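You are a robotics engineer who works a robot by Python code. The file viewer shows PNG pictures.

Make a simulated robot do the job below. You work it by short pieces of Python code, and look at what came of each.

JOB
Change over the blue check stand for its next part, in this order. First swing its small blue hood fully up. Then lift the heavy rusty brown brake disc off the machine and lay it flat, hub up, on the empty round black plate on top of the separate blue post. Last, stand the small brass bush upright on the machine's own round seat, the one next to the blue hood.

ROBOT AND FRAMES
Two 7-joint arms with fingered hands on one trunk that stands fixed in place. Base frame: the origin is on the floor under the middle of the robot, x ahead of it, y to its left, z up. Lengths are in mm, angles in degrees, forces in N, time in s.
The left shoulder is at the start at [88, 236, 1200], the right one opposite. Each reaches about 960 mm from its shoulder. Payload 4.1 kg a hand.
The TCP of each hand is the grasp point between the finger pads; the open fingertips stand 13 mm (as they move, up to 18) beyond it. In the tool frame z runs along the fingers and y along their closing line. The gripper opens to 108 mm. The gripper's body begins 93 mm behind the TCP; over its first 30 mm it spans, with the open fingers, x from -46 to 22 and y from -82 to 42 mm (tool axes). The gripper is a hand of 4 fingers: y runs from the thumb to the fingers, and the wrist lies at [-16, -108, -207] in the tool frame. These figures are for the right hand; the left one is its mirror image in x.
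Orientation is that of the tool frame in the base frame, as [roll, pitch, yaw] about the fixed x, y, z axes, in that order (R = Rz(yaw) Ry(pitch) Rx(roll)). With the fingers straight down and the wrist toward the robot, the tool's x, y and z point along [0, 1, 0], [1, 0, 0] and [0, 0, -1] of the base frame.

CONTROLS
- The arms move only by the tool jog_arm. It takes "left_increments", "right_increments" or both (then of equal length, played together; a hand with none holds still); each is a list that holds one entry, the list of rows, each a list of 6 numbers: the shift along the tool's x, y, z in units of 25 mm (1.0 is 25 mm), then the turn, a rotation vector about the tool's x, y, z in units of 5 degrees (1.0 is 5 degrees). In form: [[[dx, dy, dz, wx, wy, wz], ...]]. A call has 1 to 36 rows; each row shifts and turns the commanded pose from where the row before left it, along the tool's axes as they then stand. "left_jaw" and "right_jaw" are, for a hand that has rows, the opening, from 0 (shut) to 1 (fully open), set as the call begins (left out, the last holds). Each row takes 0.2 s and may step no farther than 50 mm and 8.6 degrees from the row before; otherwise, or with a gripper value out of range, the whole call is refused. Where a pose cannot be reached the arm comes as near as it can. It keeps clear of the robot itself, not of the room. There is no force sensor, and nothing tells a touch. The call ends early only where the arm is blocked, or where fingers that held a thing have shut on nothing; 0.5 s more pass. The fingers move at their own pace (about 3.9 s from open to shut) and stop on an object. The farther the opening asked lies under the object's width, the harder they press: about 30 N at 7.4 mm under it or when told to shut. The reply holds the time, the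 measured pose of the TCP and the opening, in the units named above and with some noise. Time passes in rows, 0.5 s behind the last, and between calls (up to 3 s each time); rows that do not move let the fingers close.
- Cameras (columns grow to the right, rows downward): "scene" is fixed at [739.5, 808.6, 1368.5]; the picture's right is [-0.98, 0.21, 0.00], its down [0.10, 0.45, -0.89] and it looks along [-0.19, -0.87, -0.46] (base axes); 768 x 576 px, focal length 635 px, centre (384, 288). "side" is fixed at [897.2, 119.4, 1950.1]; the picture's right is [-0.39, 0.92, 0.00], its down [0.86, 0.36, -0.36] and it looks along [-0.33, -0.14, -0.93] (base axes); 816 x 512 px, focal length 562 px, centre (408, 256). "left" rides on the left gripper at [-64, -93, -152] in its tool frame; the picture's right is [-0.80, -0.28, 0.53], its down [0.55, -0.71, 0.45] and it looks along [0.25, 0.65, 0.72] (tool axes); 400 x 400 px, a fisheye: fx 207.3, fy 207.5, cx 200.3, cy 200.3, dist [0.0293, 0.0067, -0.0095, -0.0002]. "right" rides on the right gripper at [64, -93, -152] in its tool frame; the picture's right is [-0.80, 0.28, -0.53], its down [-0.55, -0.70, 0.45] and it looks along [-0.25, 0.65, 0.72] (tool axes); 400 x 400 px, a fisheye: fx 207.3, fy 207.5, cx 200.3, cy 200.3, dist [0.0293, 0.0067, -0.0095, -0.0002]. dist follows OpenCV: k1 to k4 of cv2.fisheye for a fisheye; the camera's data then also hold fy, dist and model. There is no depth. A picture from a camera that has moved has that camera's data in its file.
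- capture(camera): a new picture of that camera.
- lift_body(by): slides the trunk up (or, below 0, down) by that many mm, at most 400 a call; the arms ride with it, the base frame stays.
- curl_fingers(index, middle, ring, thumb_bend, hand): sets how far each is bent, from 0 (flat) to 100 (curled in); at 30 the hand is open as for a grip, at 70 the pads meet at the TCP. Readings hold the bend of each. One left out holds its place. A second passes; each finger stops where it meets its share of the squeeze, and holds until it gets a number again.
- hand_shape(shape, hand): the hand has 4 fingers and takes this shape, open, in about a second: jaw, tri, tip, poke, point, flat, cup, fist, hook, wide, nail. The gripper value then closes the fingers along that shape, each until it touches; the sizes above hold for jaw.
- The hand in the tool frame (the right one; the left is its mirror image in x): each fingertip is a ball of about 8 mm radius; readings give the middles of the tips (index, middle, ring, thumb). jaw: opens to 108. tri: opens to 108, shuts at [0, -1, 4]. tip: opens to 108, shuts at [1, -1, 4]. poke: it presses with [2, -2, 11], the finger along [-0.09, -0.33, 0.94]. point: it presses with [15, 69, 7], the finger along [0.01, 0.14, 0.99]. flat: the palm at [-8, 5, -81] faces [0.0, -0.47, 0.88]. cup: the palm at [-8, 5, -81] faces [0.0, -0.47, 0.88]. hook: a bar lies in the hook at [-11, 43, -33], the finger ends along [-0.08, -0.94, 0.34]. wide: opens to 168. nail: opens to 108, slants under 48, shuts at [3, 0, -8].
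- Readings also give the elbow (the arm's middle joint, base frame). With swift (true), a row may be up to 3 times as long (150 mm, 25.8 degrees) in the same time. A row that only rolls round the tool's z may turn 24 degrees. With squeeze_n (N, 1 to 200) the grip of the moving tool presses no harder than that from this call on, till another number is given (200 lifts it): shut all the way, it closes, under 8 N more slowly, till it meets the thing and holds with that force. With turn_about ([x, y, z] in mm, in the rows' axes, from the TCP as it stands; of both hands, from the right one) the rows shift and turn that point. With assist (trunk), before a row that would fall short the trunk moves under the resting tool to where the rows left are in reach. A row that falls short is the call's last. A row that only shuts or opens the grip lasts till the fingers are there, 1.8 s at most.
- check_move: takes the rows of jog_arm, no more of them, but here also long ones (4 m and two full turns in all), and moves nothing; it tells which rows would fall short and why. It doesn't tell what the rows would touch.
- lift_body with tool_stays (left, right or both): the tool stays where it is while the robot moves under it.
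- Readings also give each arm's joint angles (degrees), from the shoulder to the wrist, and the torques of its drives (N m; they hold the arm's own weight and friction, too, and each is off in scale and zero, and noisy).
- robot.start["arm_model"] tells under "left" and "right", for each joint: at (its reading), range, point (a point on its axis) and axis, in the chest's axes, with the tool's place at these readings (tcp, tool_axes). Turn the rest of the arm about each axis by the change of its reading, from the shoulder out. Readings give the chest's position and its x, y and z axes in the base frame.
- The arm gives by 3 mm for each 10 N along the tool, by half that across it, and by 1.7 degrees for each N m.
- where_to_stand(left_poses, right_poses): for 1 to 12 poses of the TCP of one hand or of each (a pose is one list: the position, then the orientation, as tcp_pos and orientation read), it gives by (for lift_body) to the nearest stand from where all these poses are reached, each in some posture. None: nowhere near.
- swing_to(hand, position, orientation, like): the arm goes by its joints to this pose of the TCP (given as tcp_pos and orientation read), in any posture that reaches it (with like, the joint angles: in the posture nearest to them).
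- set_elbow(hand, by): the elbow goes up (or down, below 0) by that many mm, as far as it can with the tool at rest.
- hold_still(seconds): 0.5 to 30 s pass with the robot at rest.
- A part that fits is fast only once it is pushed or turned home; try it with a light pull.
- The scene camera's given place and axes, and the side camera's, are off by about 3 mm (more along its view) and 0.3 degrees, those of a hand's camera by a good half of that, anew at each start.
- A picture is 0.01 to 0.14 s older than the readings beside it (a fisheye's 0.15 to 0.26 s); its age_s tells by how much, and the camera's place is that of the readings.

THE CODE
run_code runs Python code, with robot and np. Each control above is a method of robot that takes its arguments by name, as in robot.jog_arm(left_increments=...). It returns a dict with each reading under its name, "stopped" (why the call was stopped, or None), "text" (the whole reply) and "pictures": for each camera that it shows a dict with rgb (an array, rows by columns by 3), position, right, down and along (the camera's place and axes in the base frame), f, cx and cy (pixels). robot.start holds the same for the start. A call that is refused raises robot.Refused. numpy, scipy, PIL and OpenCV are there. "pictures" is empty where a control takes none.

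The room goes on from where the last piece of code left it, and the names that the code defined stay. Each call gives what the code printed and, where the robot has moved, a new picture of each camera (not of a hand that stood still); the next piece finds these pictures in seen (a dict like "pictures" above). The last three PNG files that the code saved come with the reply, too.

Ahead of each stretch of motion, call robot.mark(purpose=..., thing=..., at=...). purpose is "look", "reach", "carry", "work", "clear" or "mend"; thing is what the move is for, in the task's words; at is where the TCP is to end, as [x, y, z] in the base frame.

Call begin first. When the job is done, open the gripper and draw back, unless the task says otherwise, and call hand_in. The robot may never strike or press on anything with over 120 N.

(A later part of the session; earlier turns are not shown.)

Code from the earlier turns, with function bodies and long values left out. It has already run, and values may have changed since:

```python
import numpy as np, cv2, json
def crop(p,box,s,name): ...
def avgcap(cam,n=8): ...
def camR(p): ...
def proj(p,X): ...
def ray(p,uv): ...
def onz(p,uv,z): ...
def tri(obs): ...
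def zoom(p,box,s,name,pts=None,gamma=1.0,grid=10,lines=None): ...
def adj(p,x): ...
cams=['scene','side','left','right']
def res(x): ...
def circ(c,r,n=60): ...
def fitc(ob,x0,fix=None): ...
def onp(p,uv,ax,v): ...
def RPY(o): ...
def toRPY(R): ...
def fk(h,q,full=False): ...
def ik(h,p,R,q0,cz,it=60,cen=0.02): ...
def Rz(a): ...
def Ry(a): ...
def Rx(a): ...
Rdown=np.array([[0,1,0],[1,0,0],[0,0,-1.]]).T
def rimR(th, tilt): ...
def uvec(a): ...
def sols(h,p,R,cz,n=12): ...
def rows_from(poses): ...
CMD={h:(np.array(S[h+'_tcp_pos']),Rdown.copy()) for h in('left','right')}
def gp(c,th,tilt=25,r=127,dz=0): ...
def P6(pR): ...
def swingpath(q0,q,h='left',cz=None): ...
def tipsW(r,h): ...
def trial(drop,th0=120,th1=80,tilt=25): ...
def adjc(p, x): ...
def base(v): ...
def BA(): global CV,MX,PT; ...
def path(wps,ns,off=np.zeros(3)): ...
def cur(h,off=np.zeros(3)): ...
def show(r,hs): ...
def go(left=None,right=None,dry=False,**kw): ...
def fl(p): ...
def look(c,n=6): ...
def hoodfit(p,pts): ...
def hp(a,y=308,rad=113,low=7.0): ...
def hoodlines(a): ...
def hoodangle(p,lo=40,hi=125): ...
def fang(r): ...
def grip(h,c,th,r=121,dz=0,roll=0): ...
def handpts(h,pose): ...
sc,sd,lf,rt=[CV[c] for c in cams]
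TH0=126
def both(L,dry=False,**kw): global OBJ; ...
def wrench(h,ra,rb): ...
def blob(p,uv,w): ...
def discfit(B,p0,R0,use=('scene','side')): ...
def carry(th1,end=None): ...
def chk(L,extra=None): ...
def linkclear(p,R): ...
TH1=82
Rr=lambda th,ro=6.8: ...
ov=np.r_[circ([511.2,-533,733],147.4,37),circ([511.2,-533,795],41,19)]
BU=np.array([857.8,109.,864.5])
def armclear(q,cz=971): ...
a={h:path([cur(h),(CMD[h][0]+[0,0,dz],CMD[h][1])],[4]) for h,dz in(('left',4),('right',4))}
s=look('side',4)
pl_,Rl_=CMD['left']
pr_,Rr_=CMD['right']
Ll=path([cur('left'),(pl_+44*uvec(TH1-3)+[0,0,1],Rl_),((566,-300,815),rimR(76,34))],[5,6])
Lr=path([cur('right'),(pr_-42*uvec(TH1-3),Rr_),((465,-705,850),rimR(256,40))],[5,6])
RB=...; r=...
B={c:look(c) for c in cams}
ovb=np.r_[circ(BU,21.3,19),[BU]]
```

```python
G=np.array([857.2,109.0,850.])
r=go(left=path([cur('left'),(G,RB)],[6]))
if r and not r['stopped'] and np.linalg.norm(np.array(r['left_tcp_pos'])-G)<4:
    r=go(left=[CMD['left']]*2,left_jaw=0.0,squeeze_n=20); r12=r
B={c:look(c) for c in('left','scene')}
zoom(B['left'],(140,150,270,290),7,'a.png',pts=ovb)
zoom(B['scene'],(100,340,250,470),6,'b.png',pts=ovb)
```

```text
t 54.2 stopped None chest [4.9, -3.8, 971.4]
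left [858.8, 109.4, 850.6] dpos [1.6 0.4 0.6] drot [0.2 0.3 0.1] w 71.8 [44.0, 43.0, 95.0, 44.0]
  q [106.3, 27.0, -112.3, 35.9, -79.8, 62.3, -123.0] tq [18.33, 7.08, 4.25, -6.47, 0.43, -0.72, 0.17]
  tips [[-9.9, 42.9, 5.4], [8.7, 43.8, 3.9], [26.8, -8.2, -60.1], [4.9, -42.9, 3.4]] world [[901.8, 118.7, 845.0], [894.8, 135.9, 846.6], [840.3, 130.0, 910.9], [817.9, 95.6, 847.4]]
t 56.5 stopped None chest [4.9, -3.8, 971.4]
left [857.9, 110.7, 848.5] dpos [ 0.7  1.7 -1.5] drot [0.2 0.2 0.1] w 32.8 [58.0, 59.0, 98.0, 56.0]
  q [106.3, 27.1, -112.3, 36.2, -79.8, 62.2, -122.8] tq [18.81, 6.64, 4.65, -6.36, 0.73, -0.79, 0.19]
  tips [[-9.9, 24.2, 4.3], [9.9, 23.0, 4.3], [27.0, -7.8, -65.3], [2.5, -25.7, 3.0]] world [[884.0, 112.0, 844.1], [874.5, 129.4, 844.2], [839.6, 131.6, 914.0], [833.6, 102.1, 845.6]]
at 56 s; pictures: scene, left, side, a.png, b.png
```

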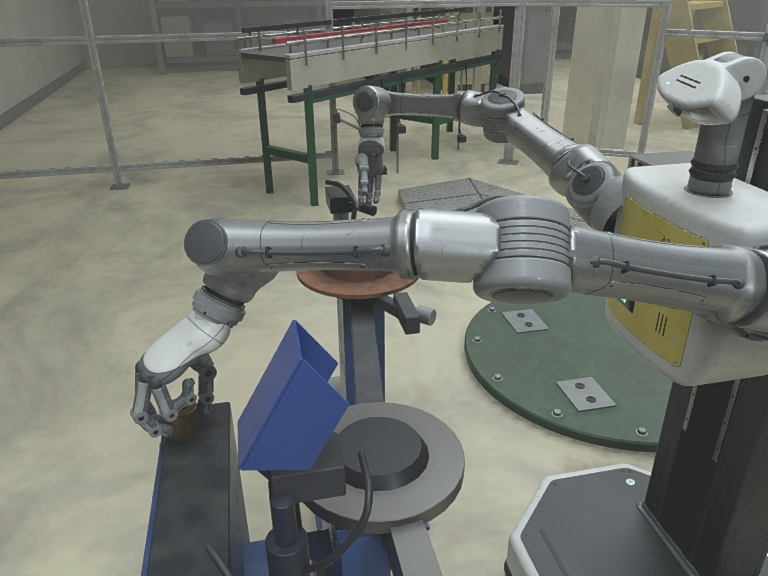

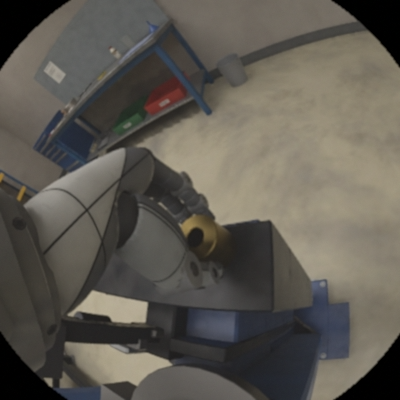

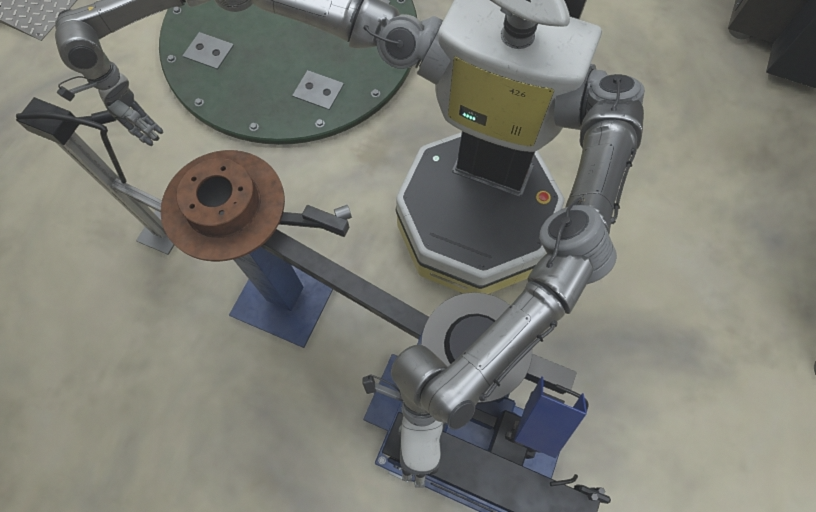

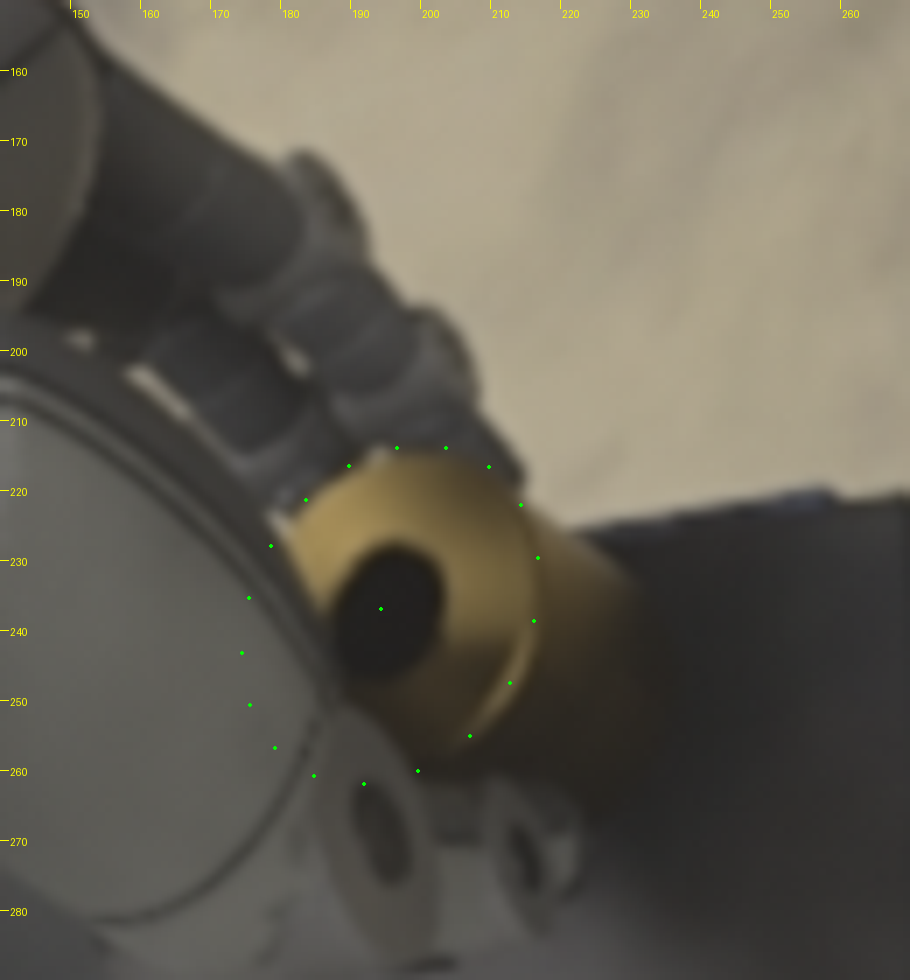

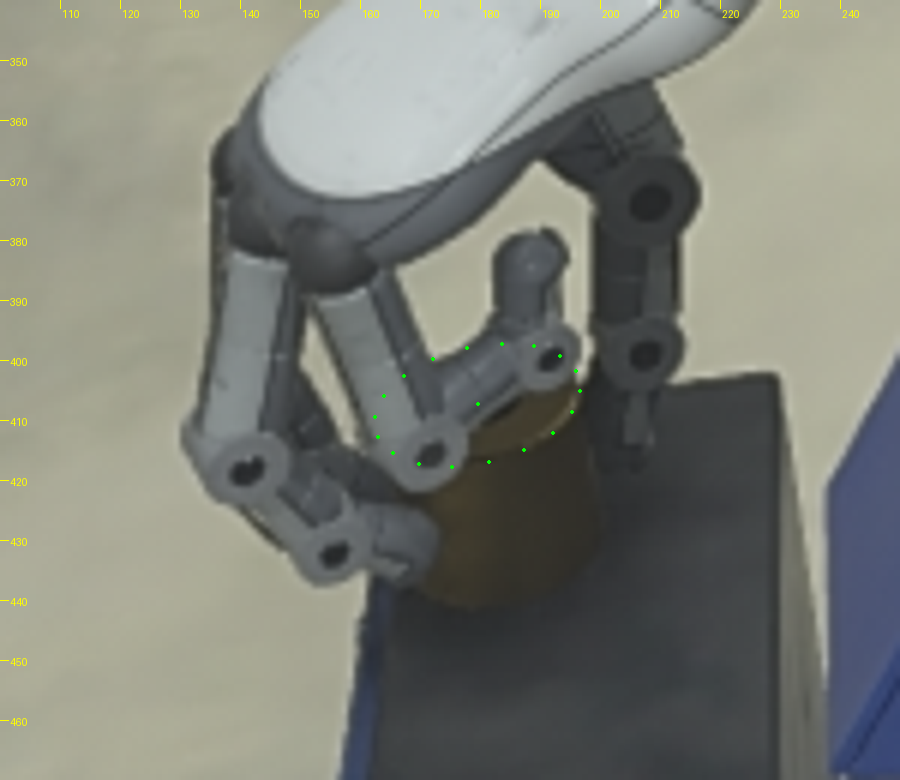

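```python
SE=np.array([604.8,149.6,818.2])
robot.mark(purpose='carry',thing='small brass bush',at=fl(SE))
L=path([cur('left'),(G+[-6,1,20],RB),((760,124,876),RB),(SE+[14,-2,30],RB),(SE+[0,0,9],RB)],[3,5,7,4])
r=go(left=L); r13=r
B={c:look(c) for c in('left','scene','side')}
bt=np.array([605.4,149.6,864.5-31.8+9]); ovb=np.r_[circ(bt,21,19),[bt],circ(bt-[0,0,41.3],21,19)]; boss=circ([605.5,149.6,791.4],59.1,37)
zoom(B['left'],(140,150,290,310),6,'a.png',pts=np.r_[ovb,boss],gamma=0.6)
zoom(B['scene'],(310,360,450,490),7,'b.png',pts=np.r_[ovb,boss],gamma=0.6)
```

```text
t 60.8 stopped None chest [4.5, -3.4, 971.9]
left [605.1, 150.5, 828.6] dpos [0.3 0.9 1.4] drot [0.2 0.2 0.1] w 30.8 [58.0, 59.0, 100.0, 55.0]
  q [126.6, 50.0, -123.5, 106.4, -96.7, 59.4, -75.2] tq [13.99, 3.94, 6.65, -6.56, 0.03, 0.07, 0.14]
  tips [[-10.3, 22.5, 4.9], [8.8, 23.4, 3.8], [26.7, -4.0, -71.2], [2.5, -25.7, 3.0]] world [[629.8, 150.7, 823.6], [622.5, 168.4, 824.8], [590.4, 172.7, 899.9], [580.8, 141.9, 825.7]]
at 61 s; pictures: scene, left, side, a.png, b.png
```

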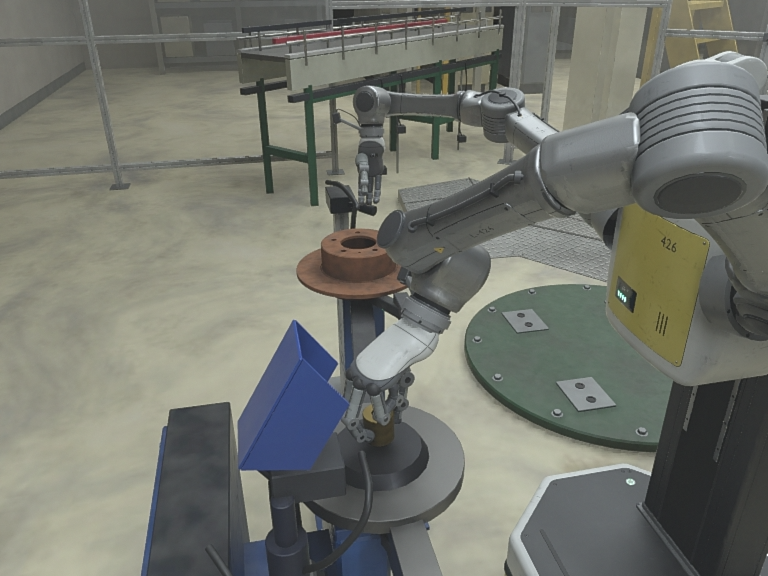

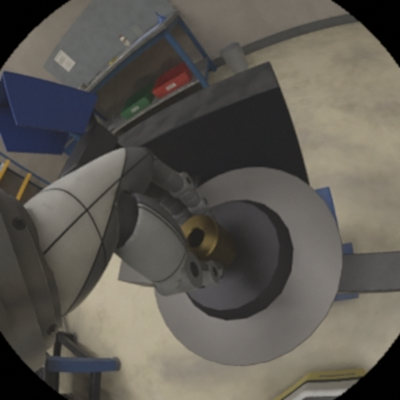

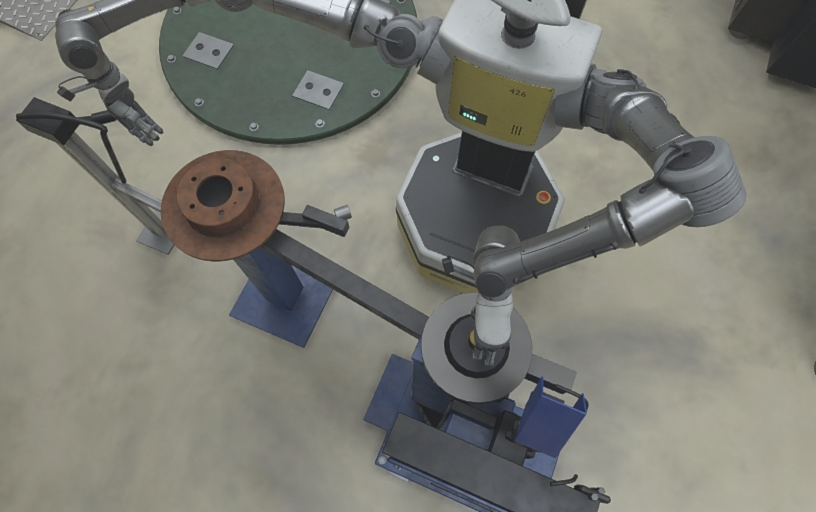

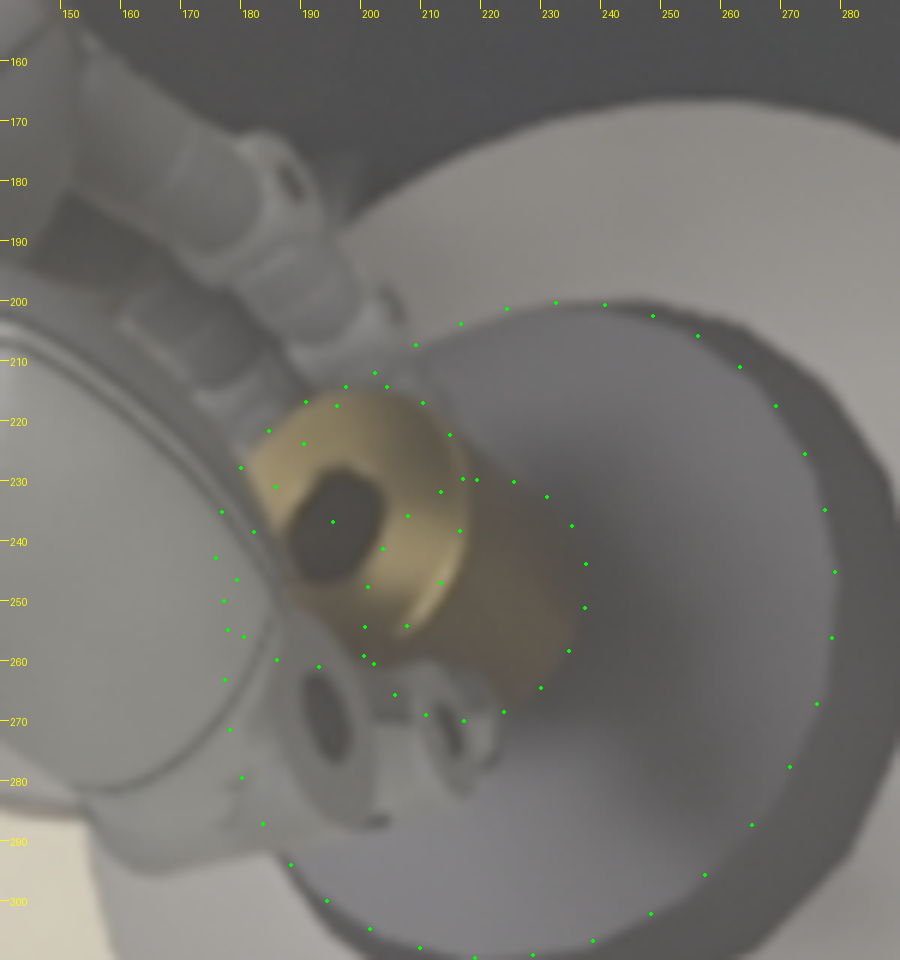

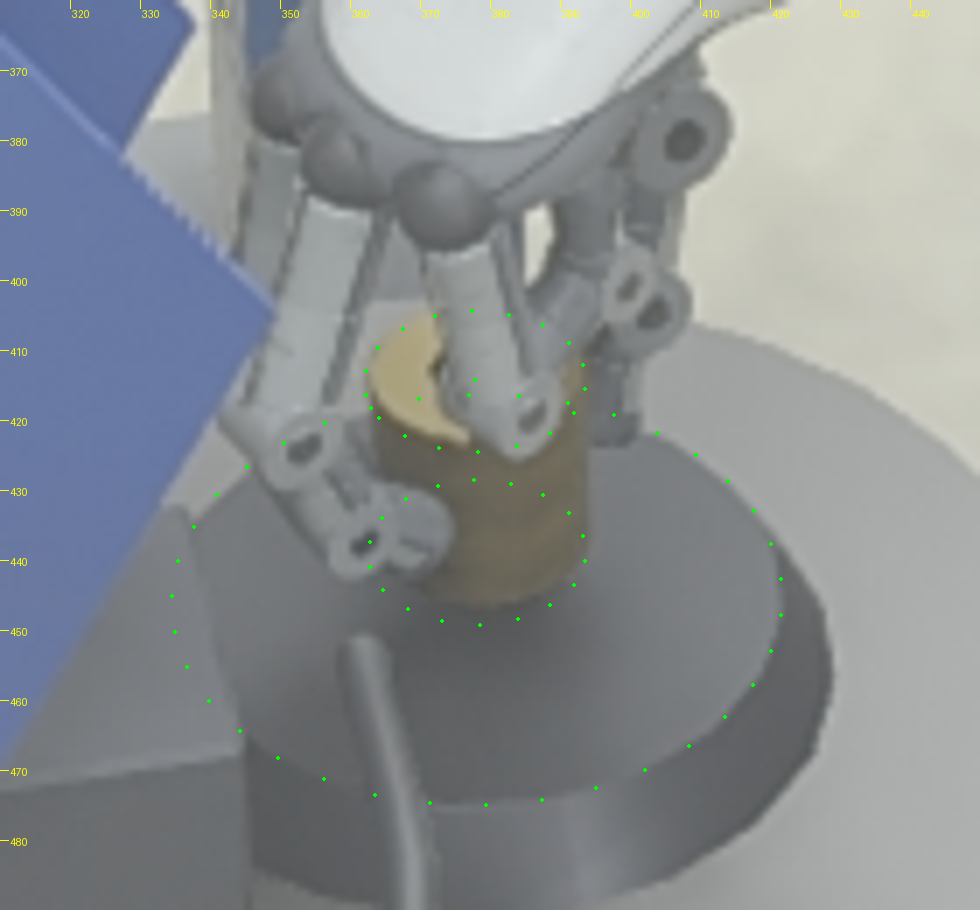

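```python
r=go(left=path([cur('left'),(CMD['left'][0]+[0,0,-14.5],RB)],[5])); r14=r
print(wrench('left',r13,r14))
B={c:look(c) for c in('left','scene')}
bb=np.array([605.4,149.6,791.4]); ovb=np.r_[circ(bb,21,19),circ(bb+[0,0,40],21,19)]
zoom(B['scene'],(310,360,450,490),7,'b.png',pts=ovb,gamma=0.6)
```

```text
t 62.3 stopped None chest [2.3, -1.9, 972.0]
left [605.0, 150.6, 814.4] dpos [0.2 1.  1.7] drot [ 0.1 -0.   0.1] w 31.3 [58.0, 59.0, 100.0, 56.0]
  q [125.3, 49.2, -123.6, 106.8, -98.6, 59.0, -73.2] tq [11.61, 3.16, 5.23, -4.41, 0.7, -0.21, 0.08]
  tips [[-8.6, 23.4, 3.9], [10.5, 22.3, 4.5], [26.7, -4.0, -71.2], [2.5, -25.7, 3.0]] world [[629.8, 152.7, 810.5], [620.7, 169.6, 810.0], [590.0, 172.9, 885.6], [580.7, 142.0, 811.4]]
[-3.   0.5 -4. ]
at 62 s; pictures: scene, left, side, b.png
```

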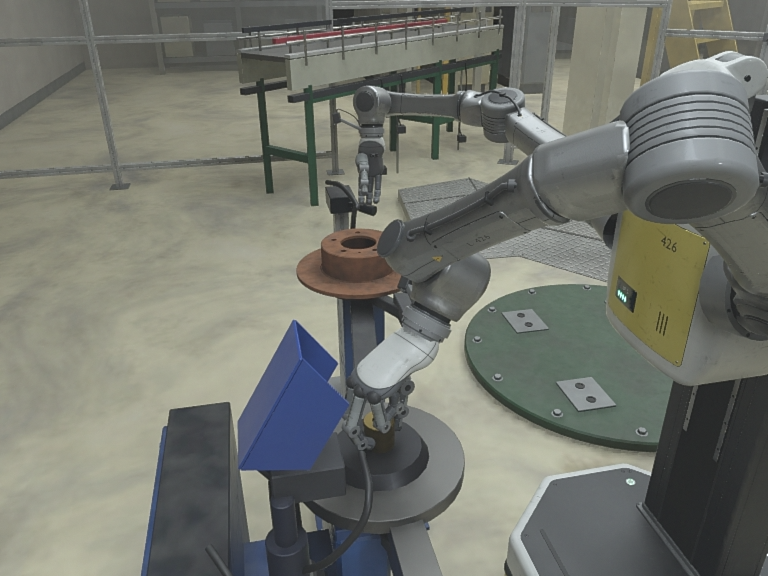

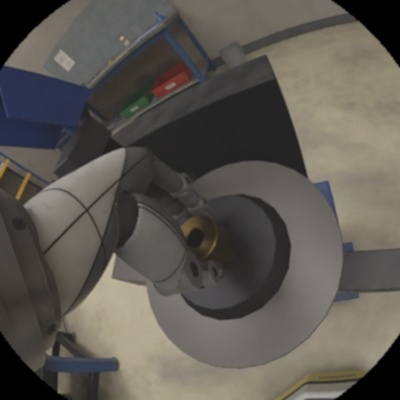

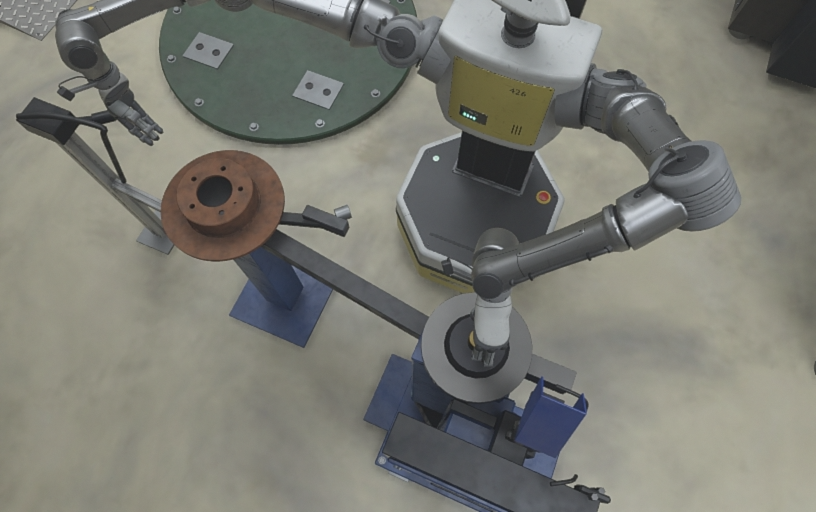

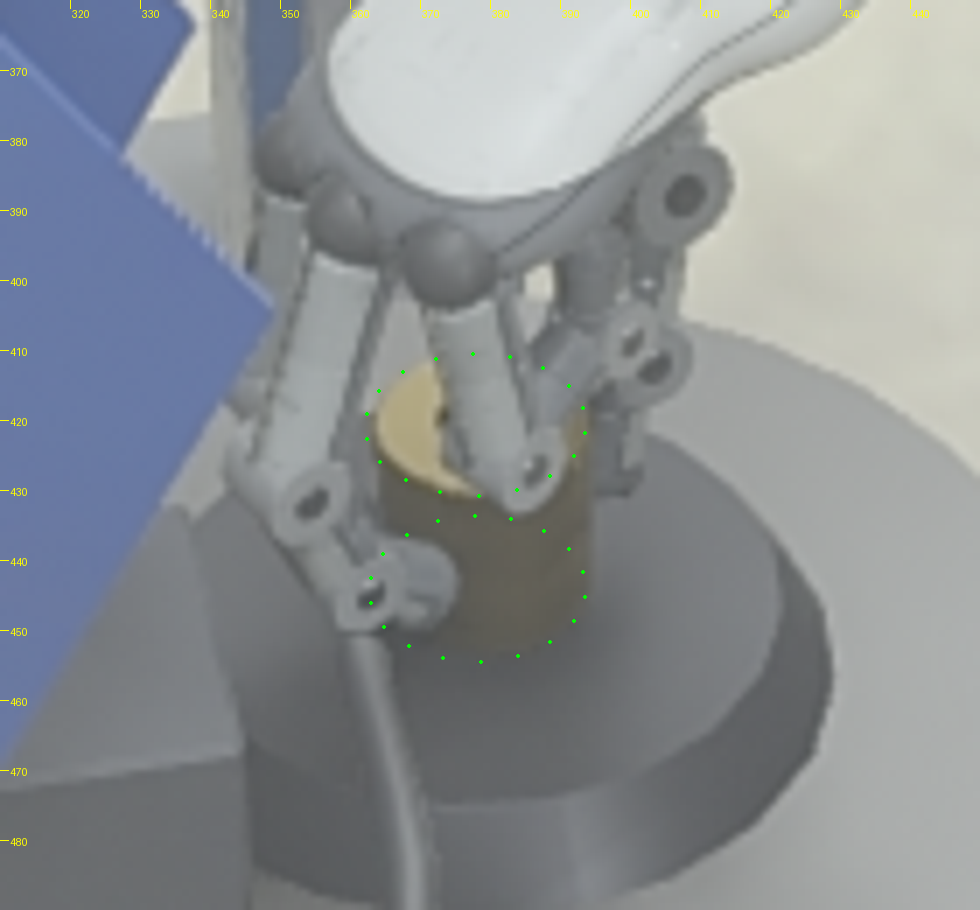

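```python
p0=CMD['left'][0]; e=np.array([555,125,960.])
robot.mark(purpose='clear',thing='small brass bush',at=fl(e))
L=[CMD['left']]*6+path([cur('left'),(p0+[0,0,45],RB),(e,RB)],[4,6])
r=go(left=L,left_jaw=0.72)
B={c:look(c,8) for c in cams}
print('hood',hoodangle(B['scene']))
dp,dR=discfit(B,np.array([512,-533,727.]),Rz(TH1-TH0))
zoom(B['scene'],(220,210,480,540),3,'a.png',gamma=0.7,pts=np.r_[ovb,hoodlines(59.3)])
zoom(B['side'],(140,130,610,470),2,'b.png',gamma=0.7,grid=50)
zoom(B['left'],(130,130,330,330),4,'c.png',gamma=0.7,pts=ovb)
```

```text
t 67.7 stopped None chest [2.2, -1.9, 971.6]
left [556.5, 125.9, 960.8] dpos [1.5 0.9 0.8] drot [0.2 0.1 0.2] w 78.6 [41.0, 41.0, 95.0, 41.0]
  q [139.7, 55.7, -118.4, 107.6, -82.5, 69.9, -85.4] tq [9.82, 1.78, 5.59, -6.89, 0.21, -0.2, 0.12]
  tips [[-10.3, 46.1, 4.7], [8.9, 46.0, 4.0], [27.0, -8.0, -60.4], [5.6, -46.9, 3.1]] world [[602.6, 136.2, 956.1], [594.3, 153.6, 956.8], [537.9, 146.7, 1021.3], [511.7, 111.0, 957.7]]
hood 59.0
disc [ 513.1 -530.3  729. ] tilt 2.8 toward -107.0 n obs [('side', 0), ('side', 1), ('side', 2), ('side', 3), ('side', 4), ('side', 5)] rms 0.32
at 68 s; pictures: scene, left, side, a.png, b.png, c.png
```

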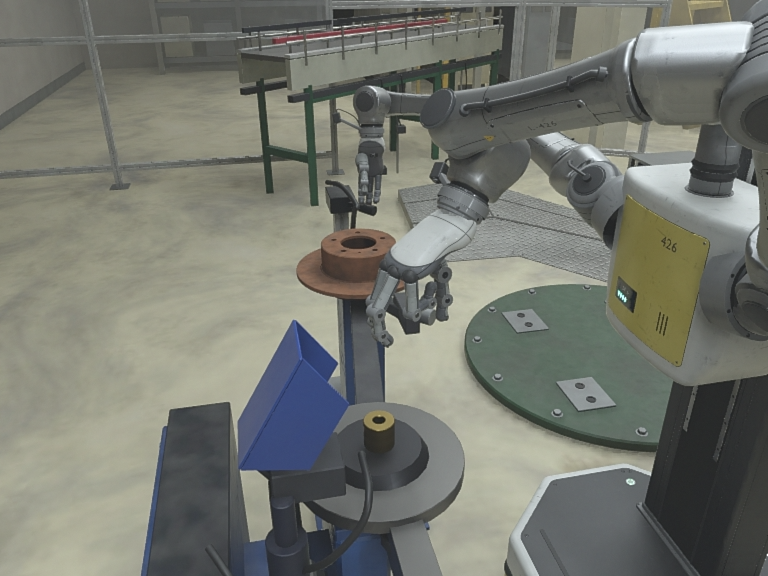

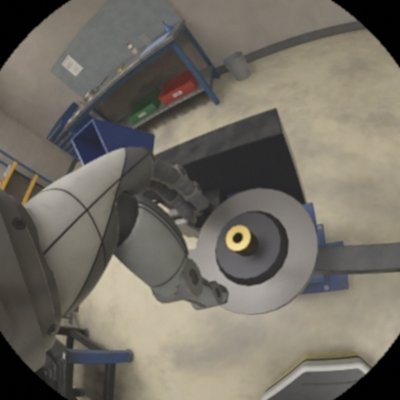

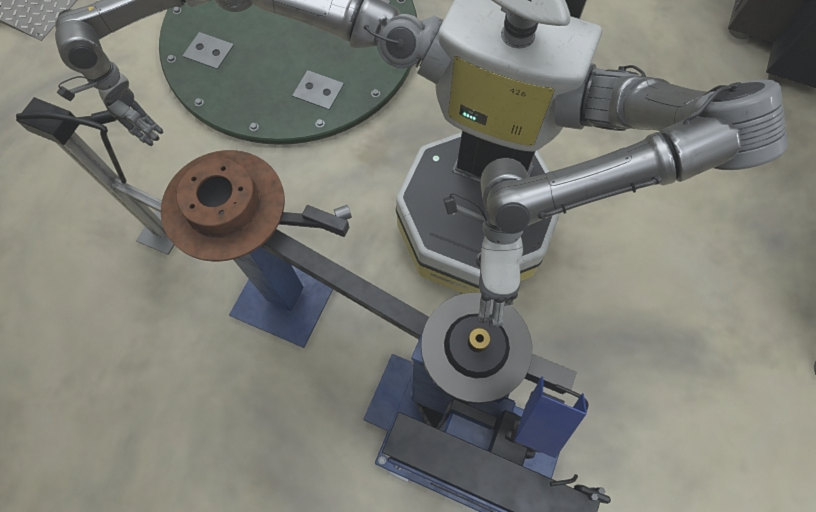

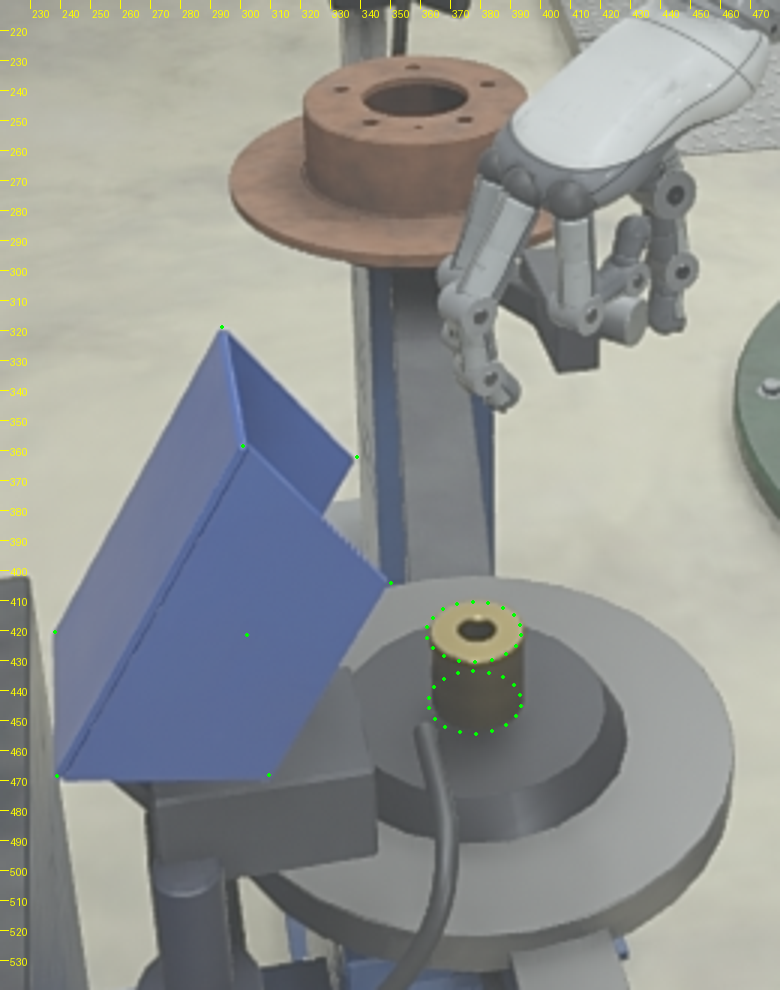

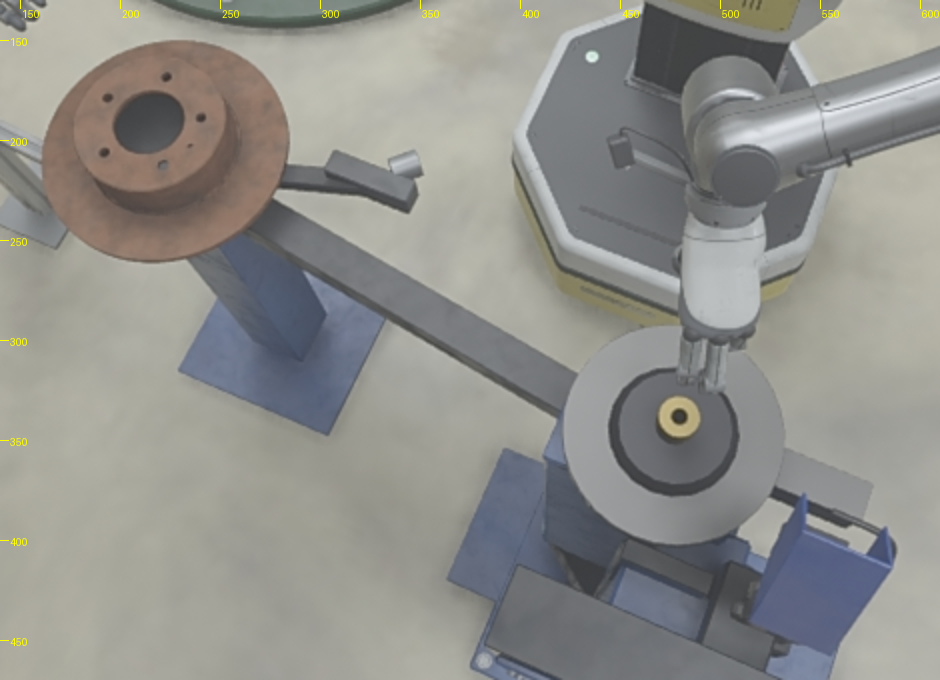

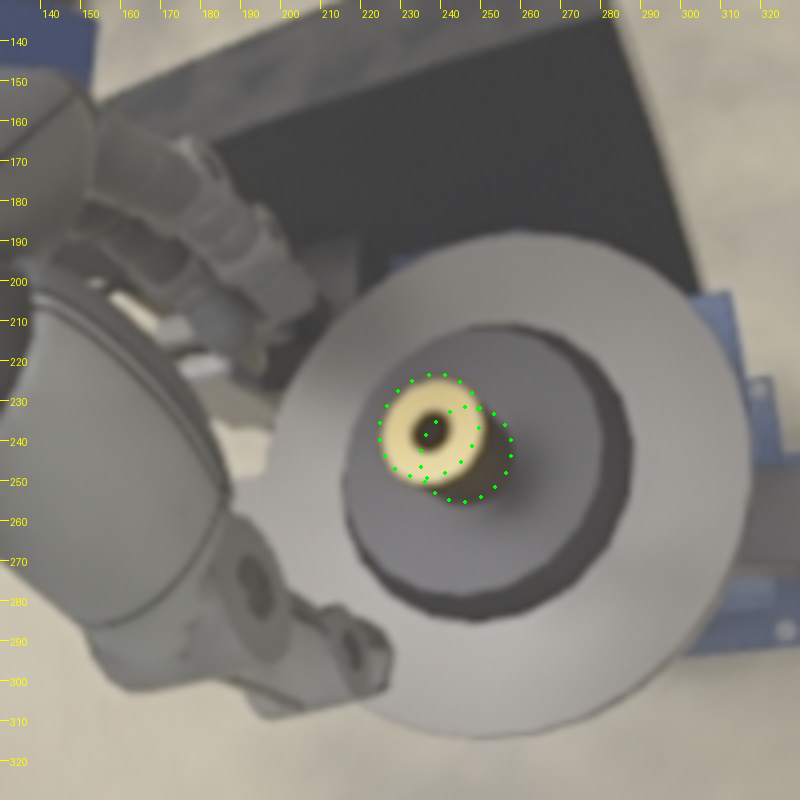

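```python
a=[(357.7,232.2),(382.4,238),(374.8,249.8),(343.5,250.6),(333.8,239.7)]; b=[(193.8,178.7),(223.3,168.4),(240.3,188.7),(221.4,212.5),(192.3,206.1)]
X=np.array([tri([(B['scene'],u),(B['side'],v)])[0] for u,v in zip(a,b)]); print(X,X.mean(0))
n=np.linalg.svd(X-X.mean(0))[2][2]; print('tilt',np.degrees(np.arccos(abs(n[2]))))
```

```text
[[ 503.  -594.3  798.7]
 [ 452.6 -544.6  799.2]
 [ 483.5 -482.   798.5]
 [ 553.7 -491.1  799.3]
 [ 565.6 -560.6  798.7]] [ 511.7 -534.5  798.9]
tilt 0.06941680777983913
at 68 s; pictures: none, as the robot has not moved
```

Request:
hand_in()

```text
Handed in.
```

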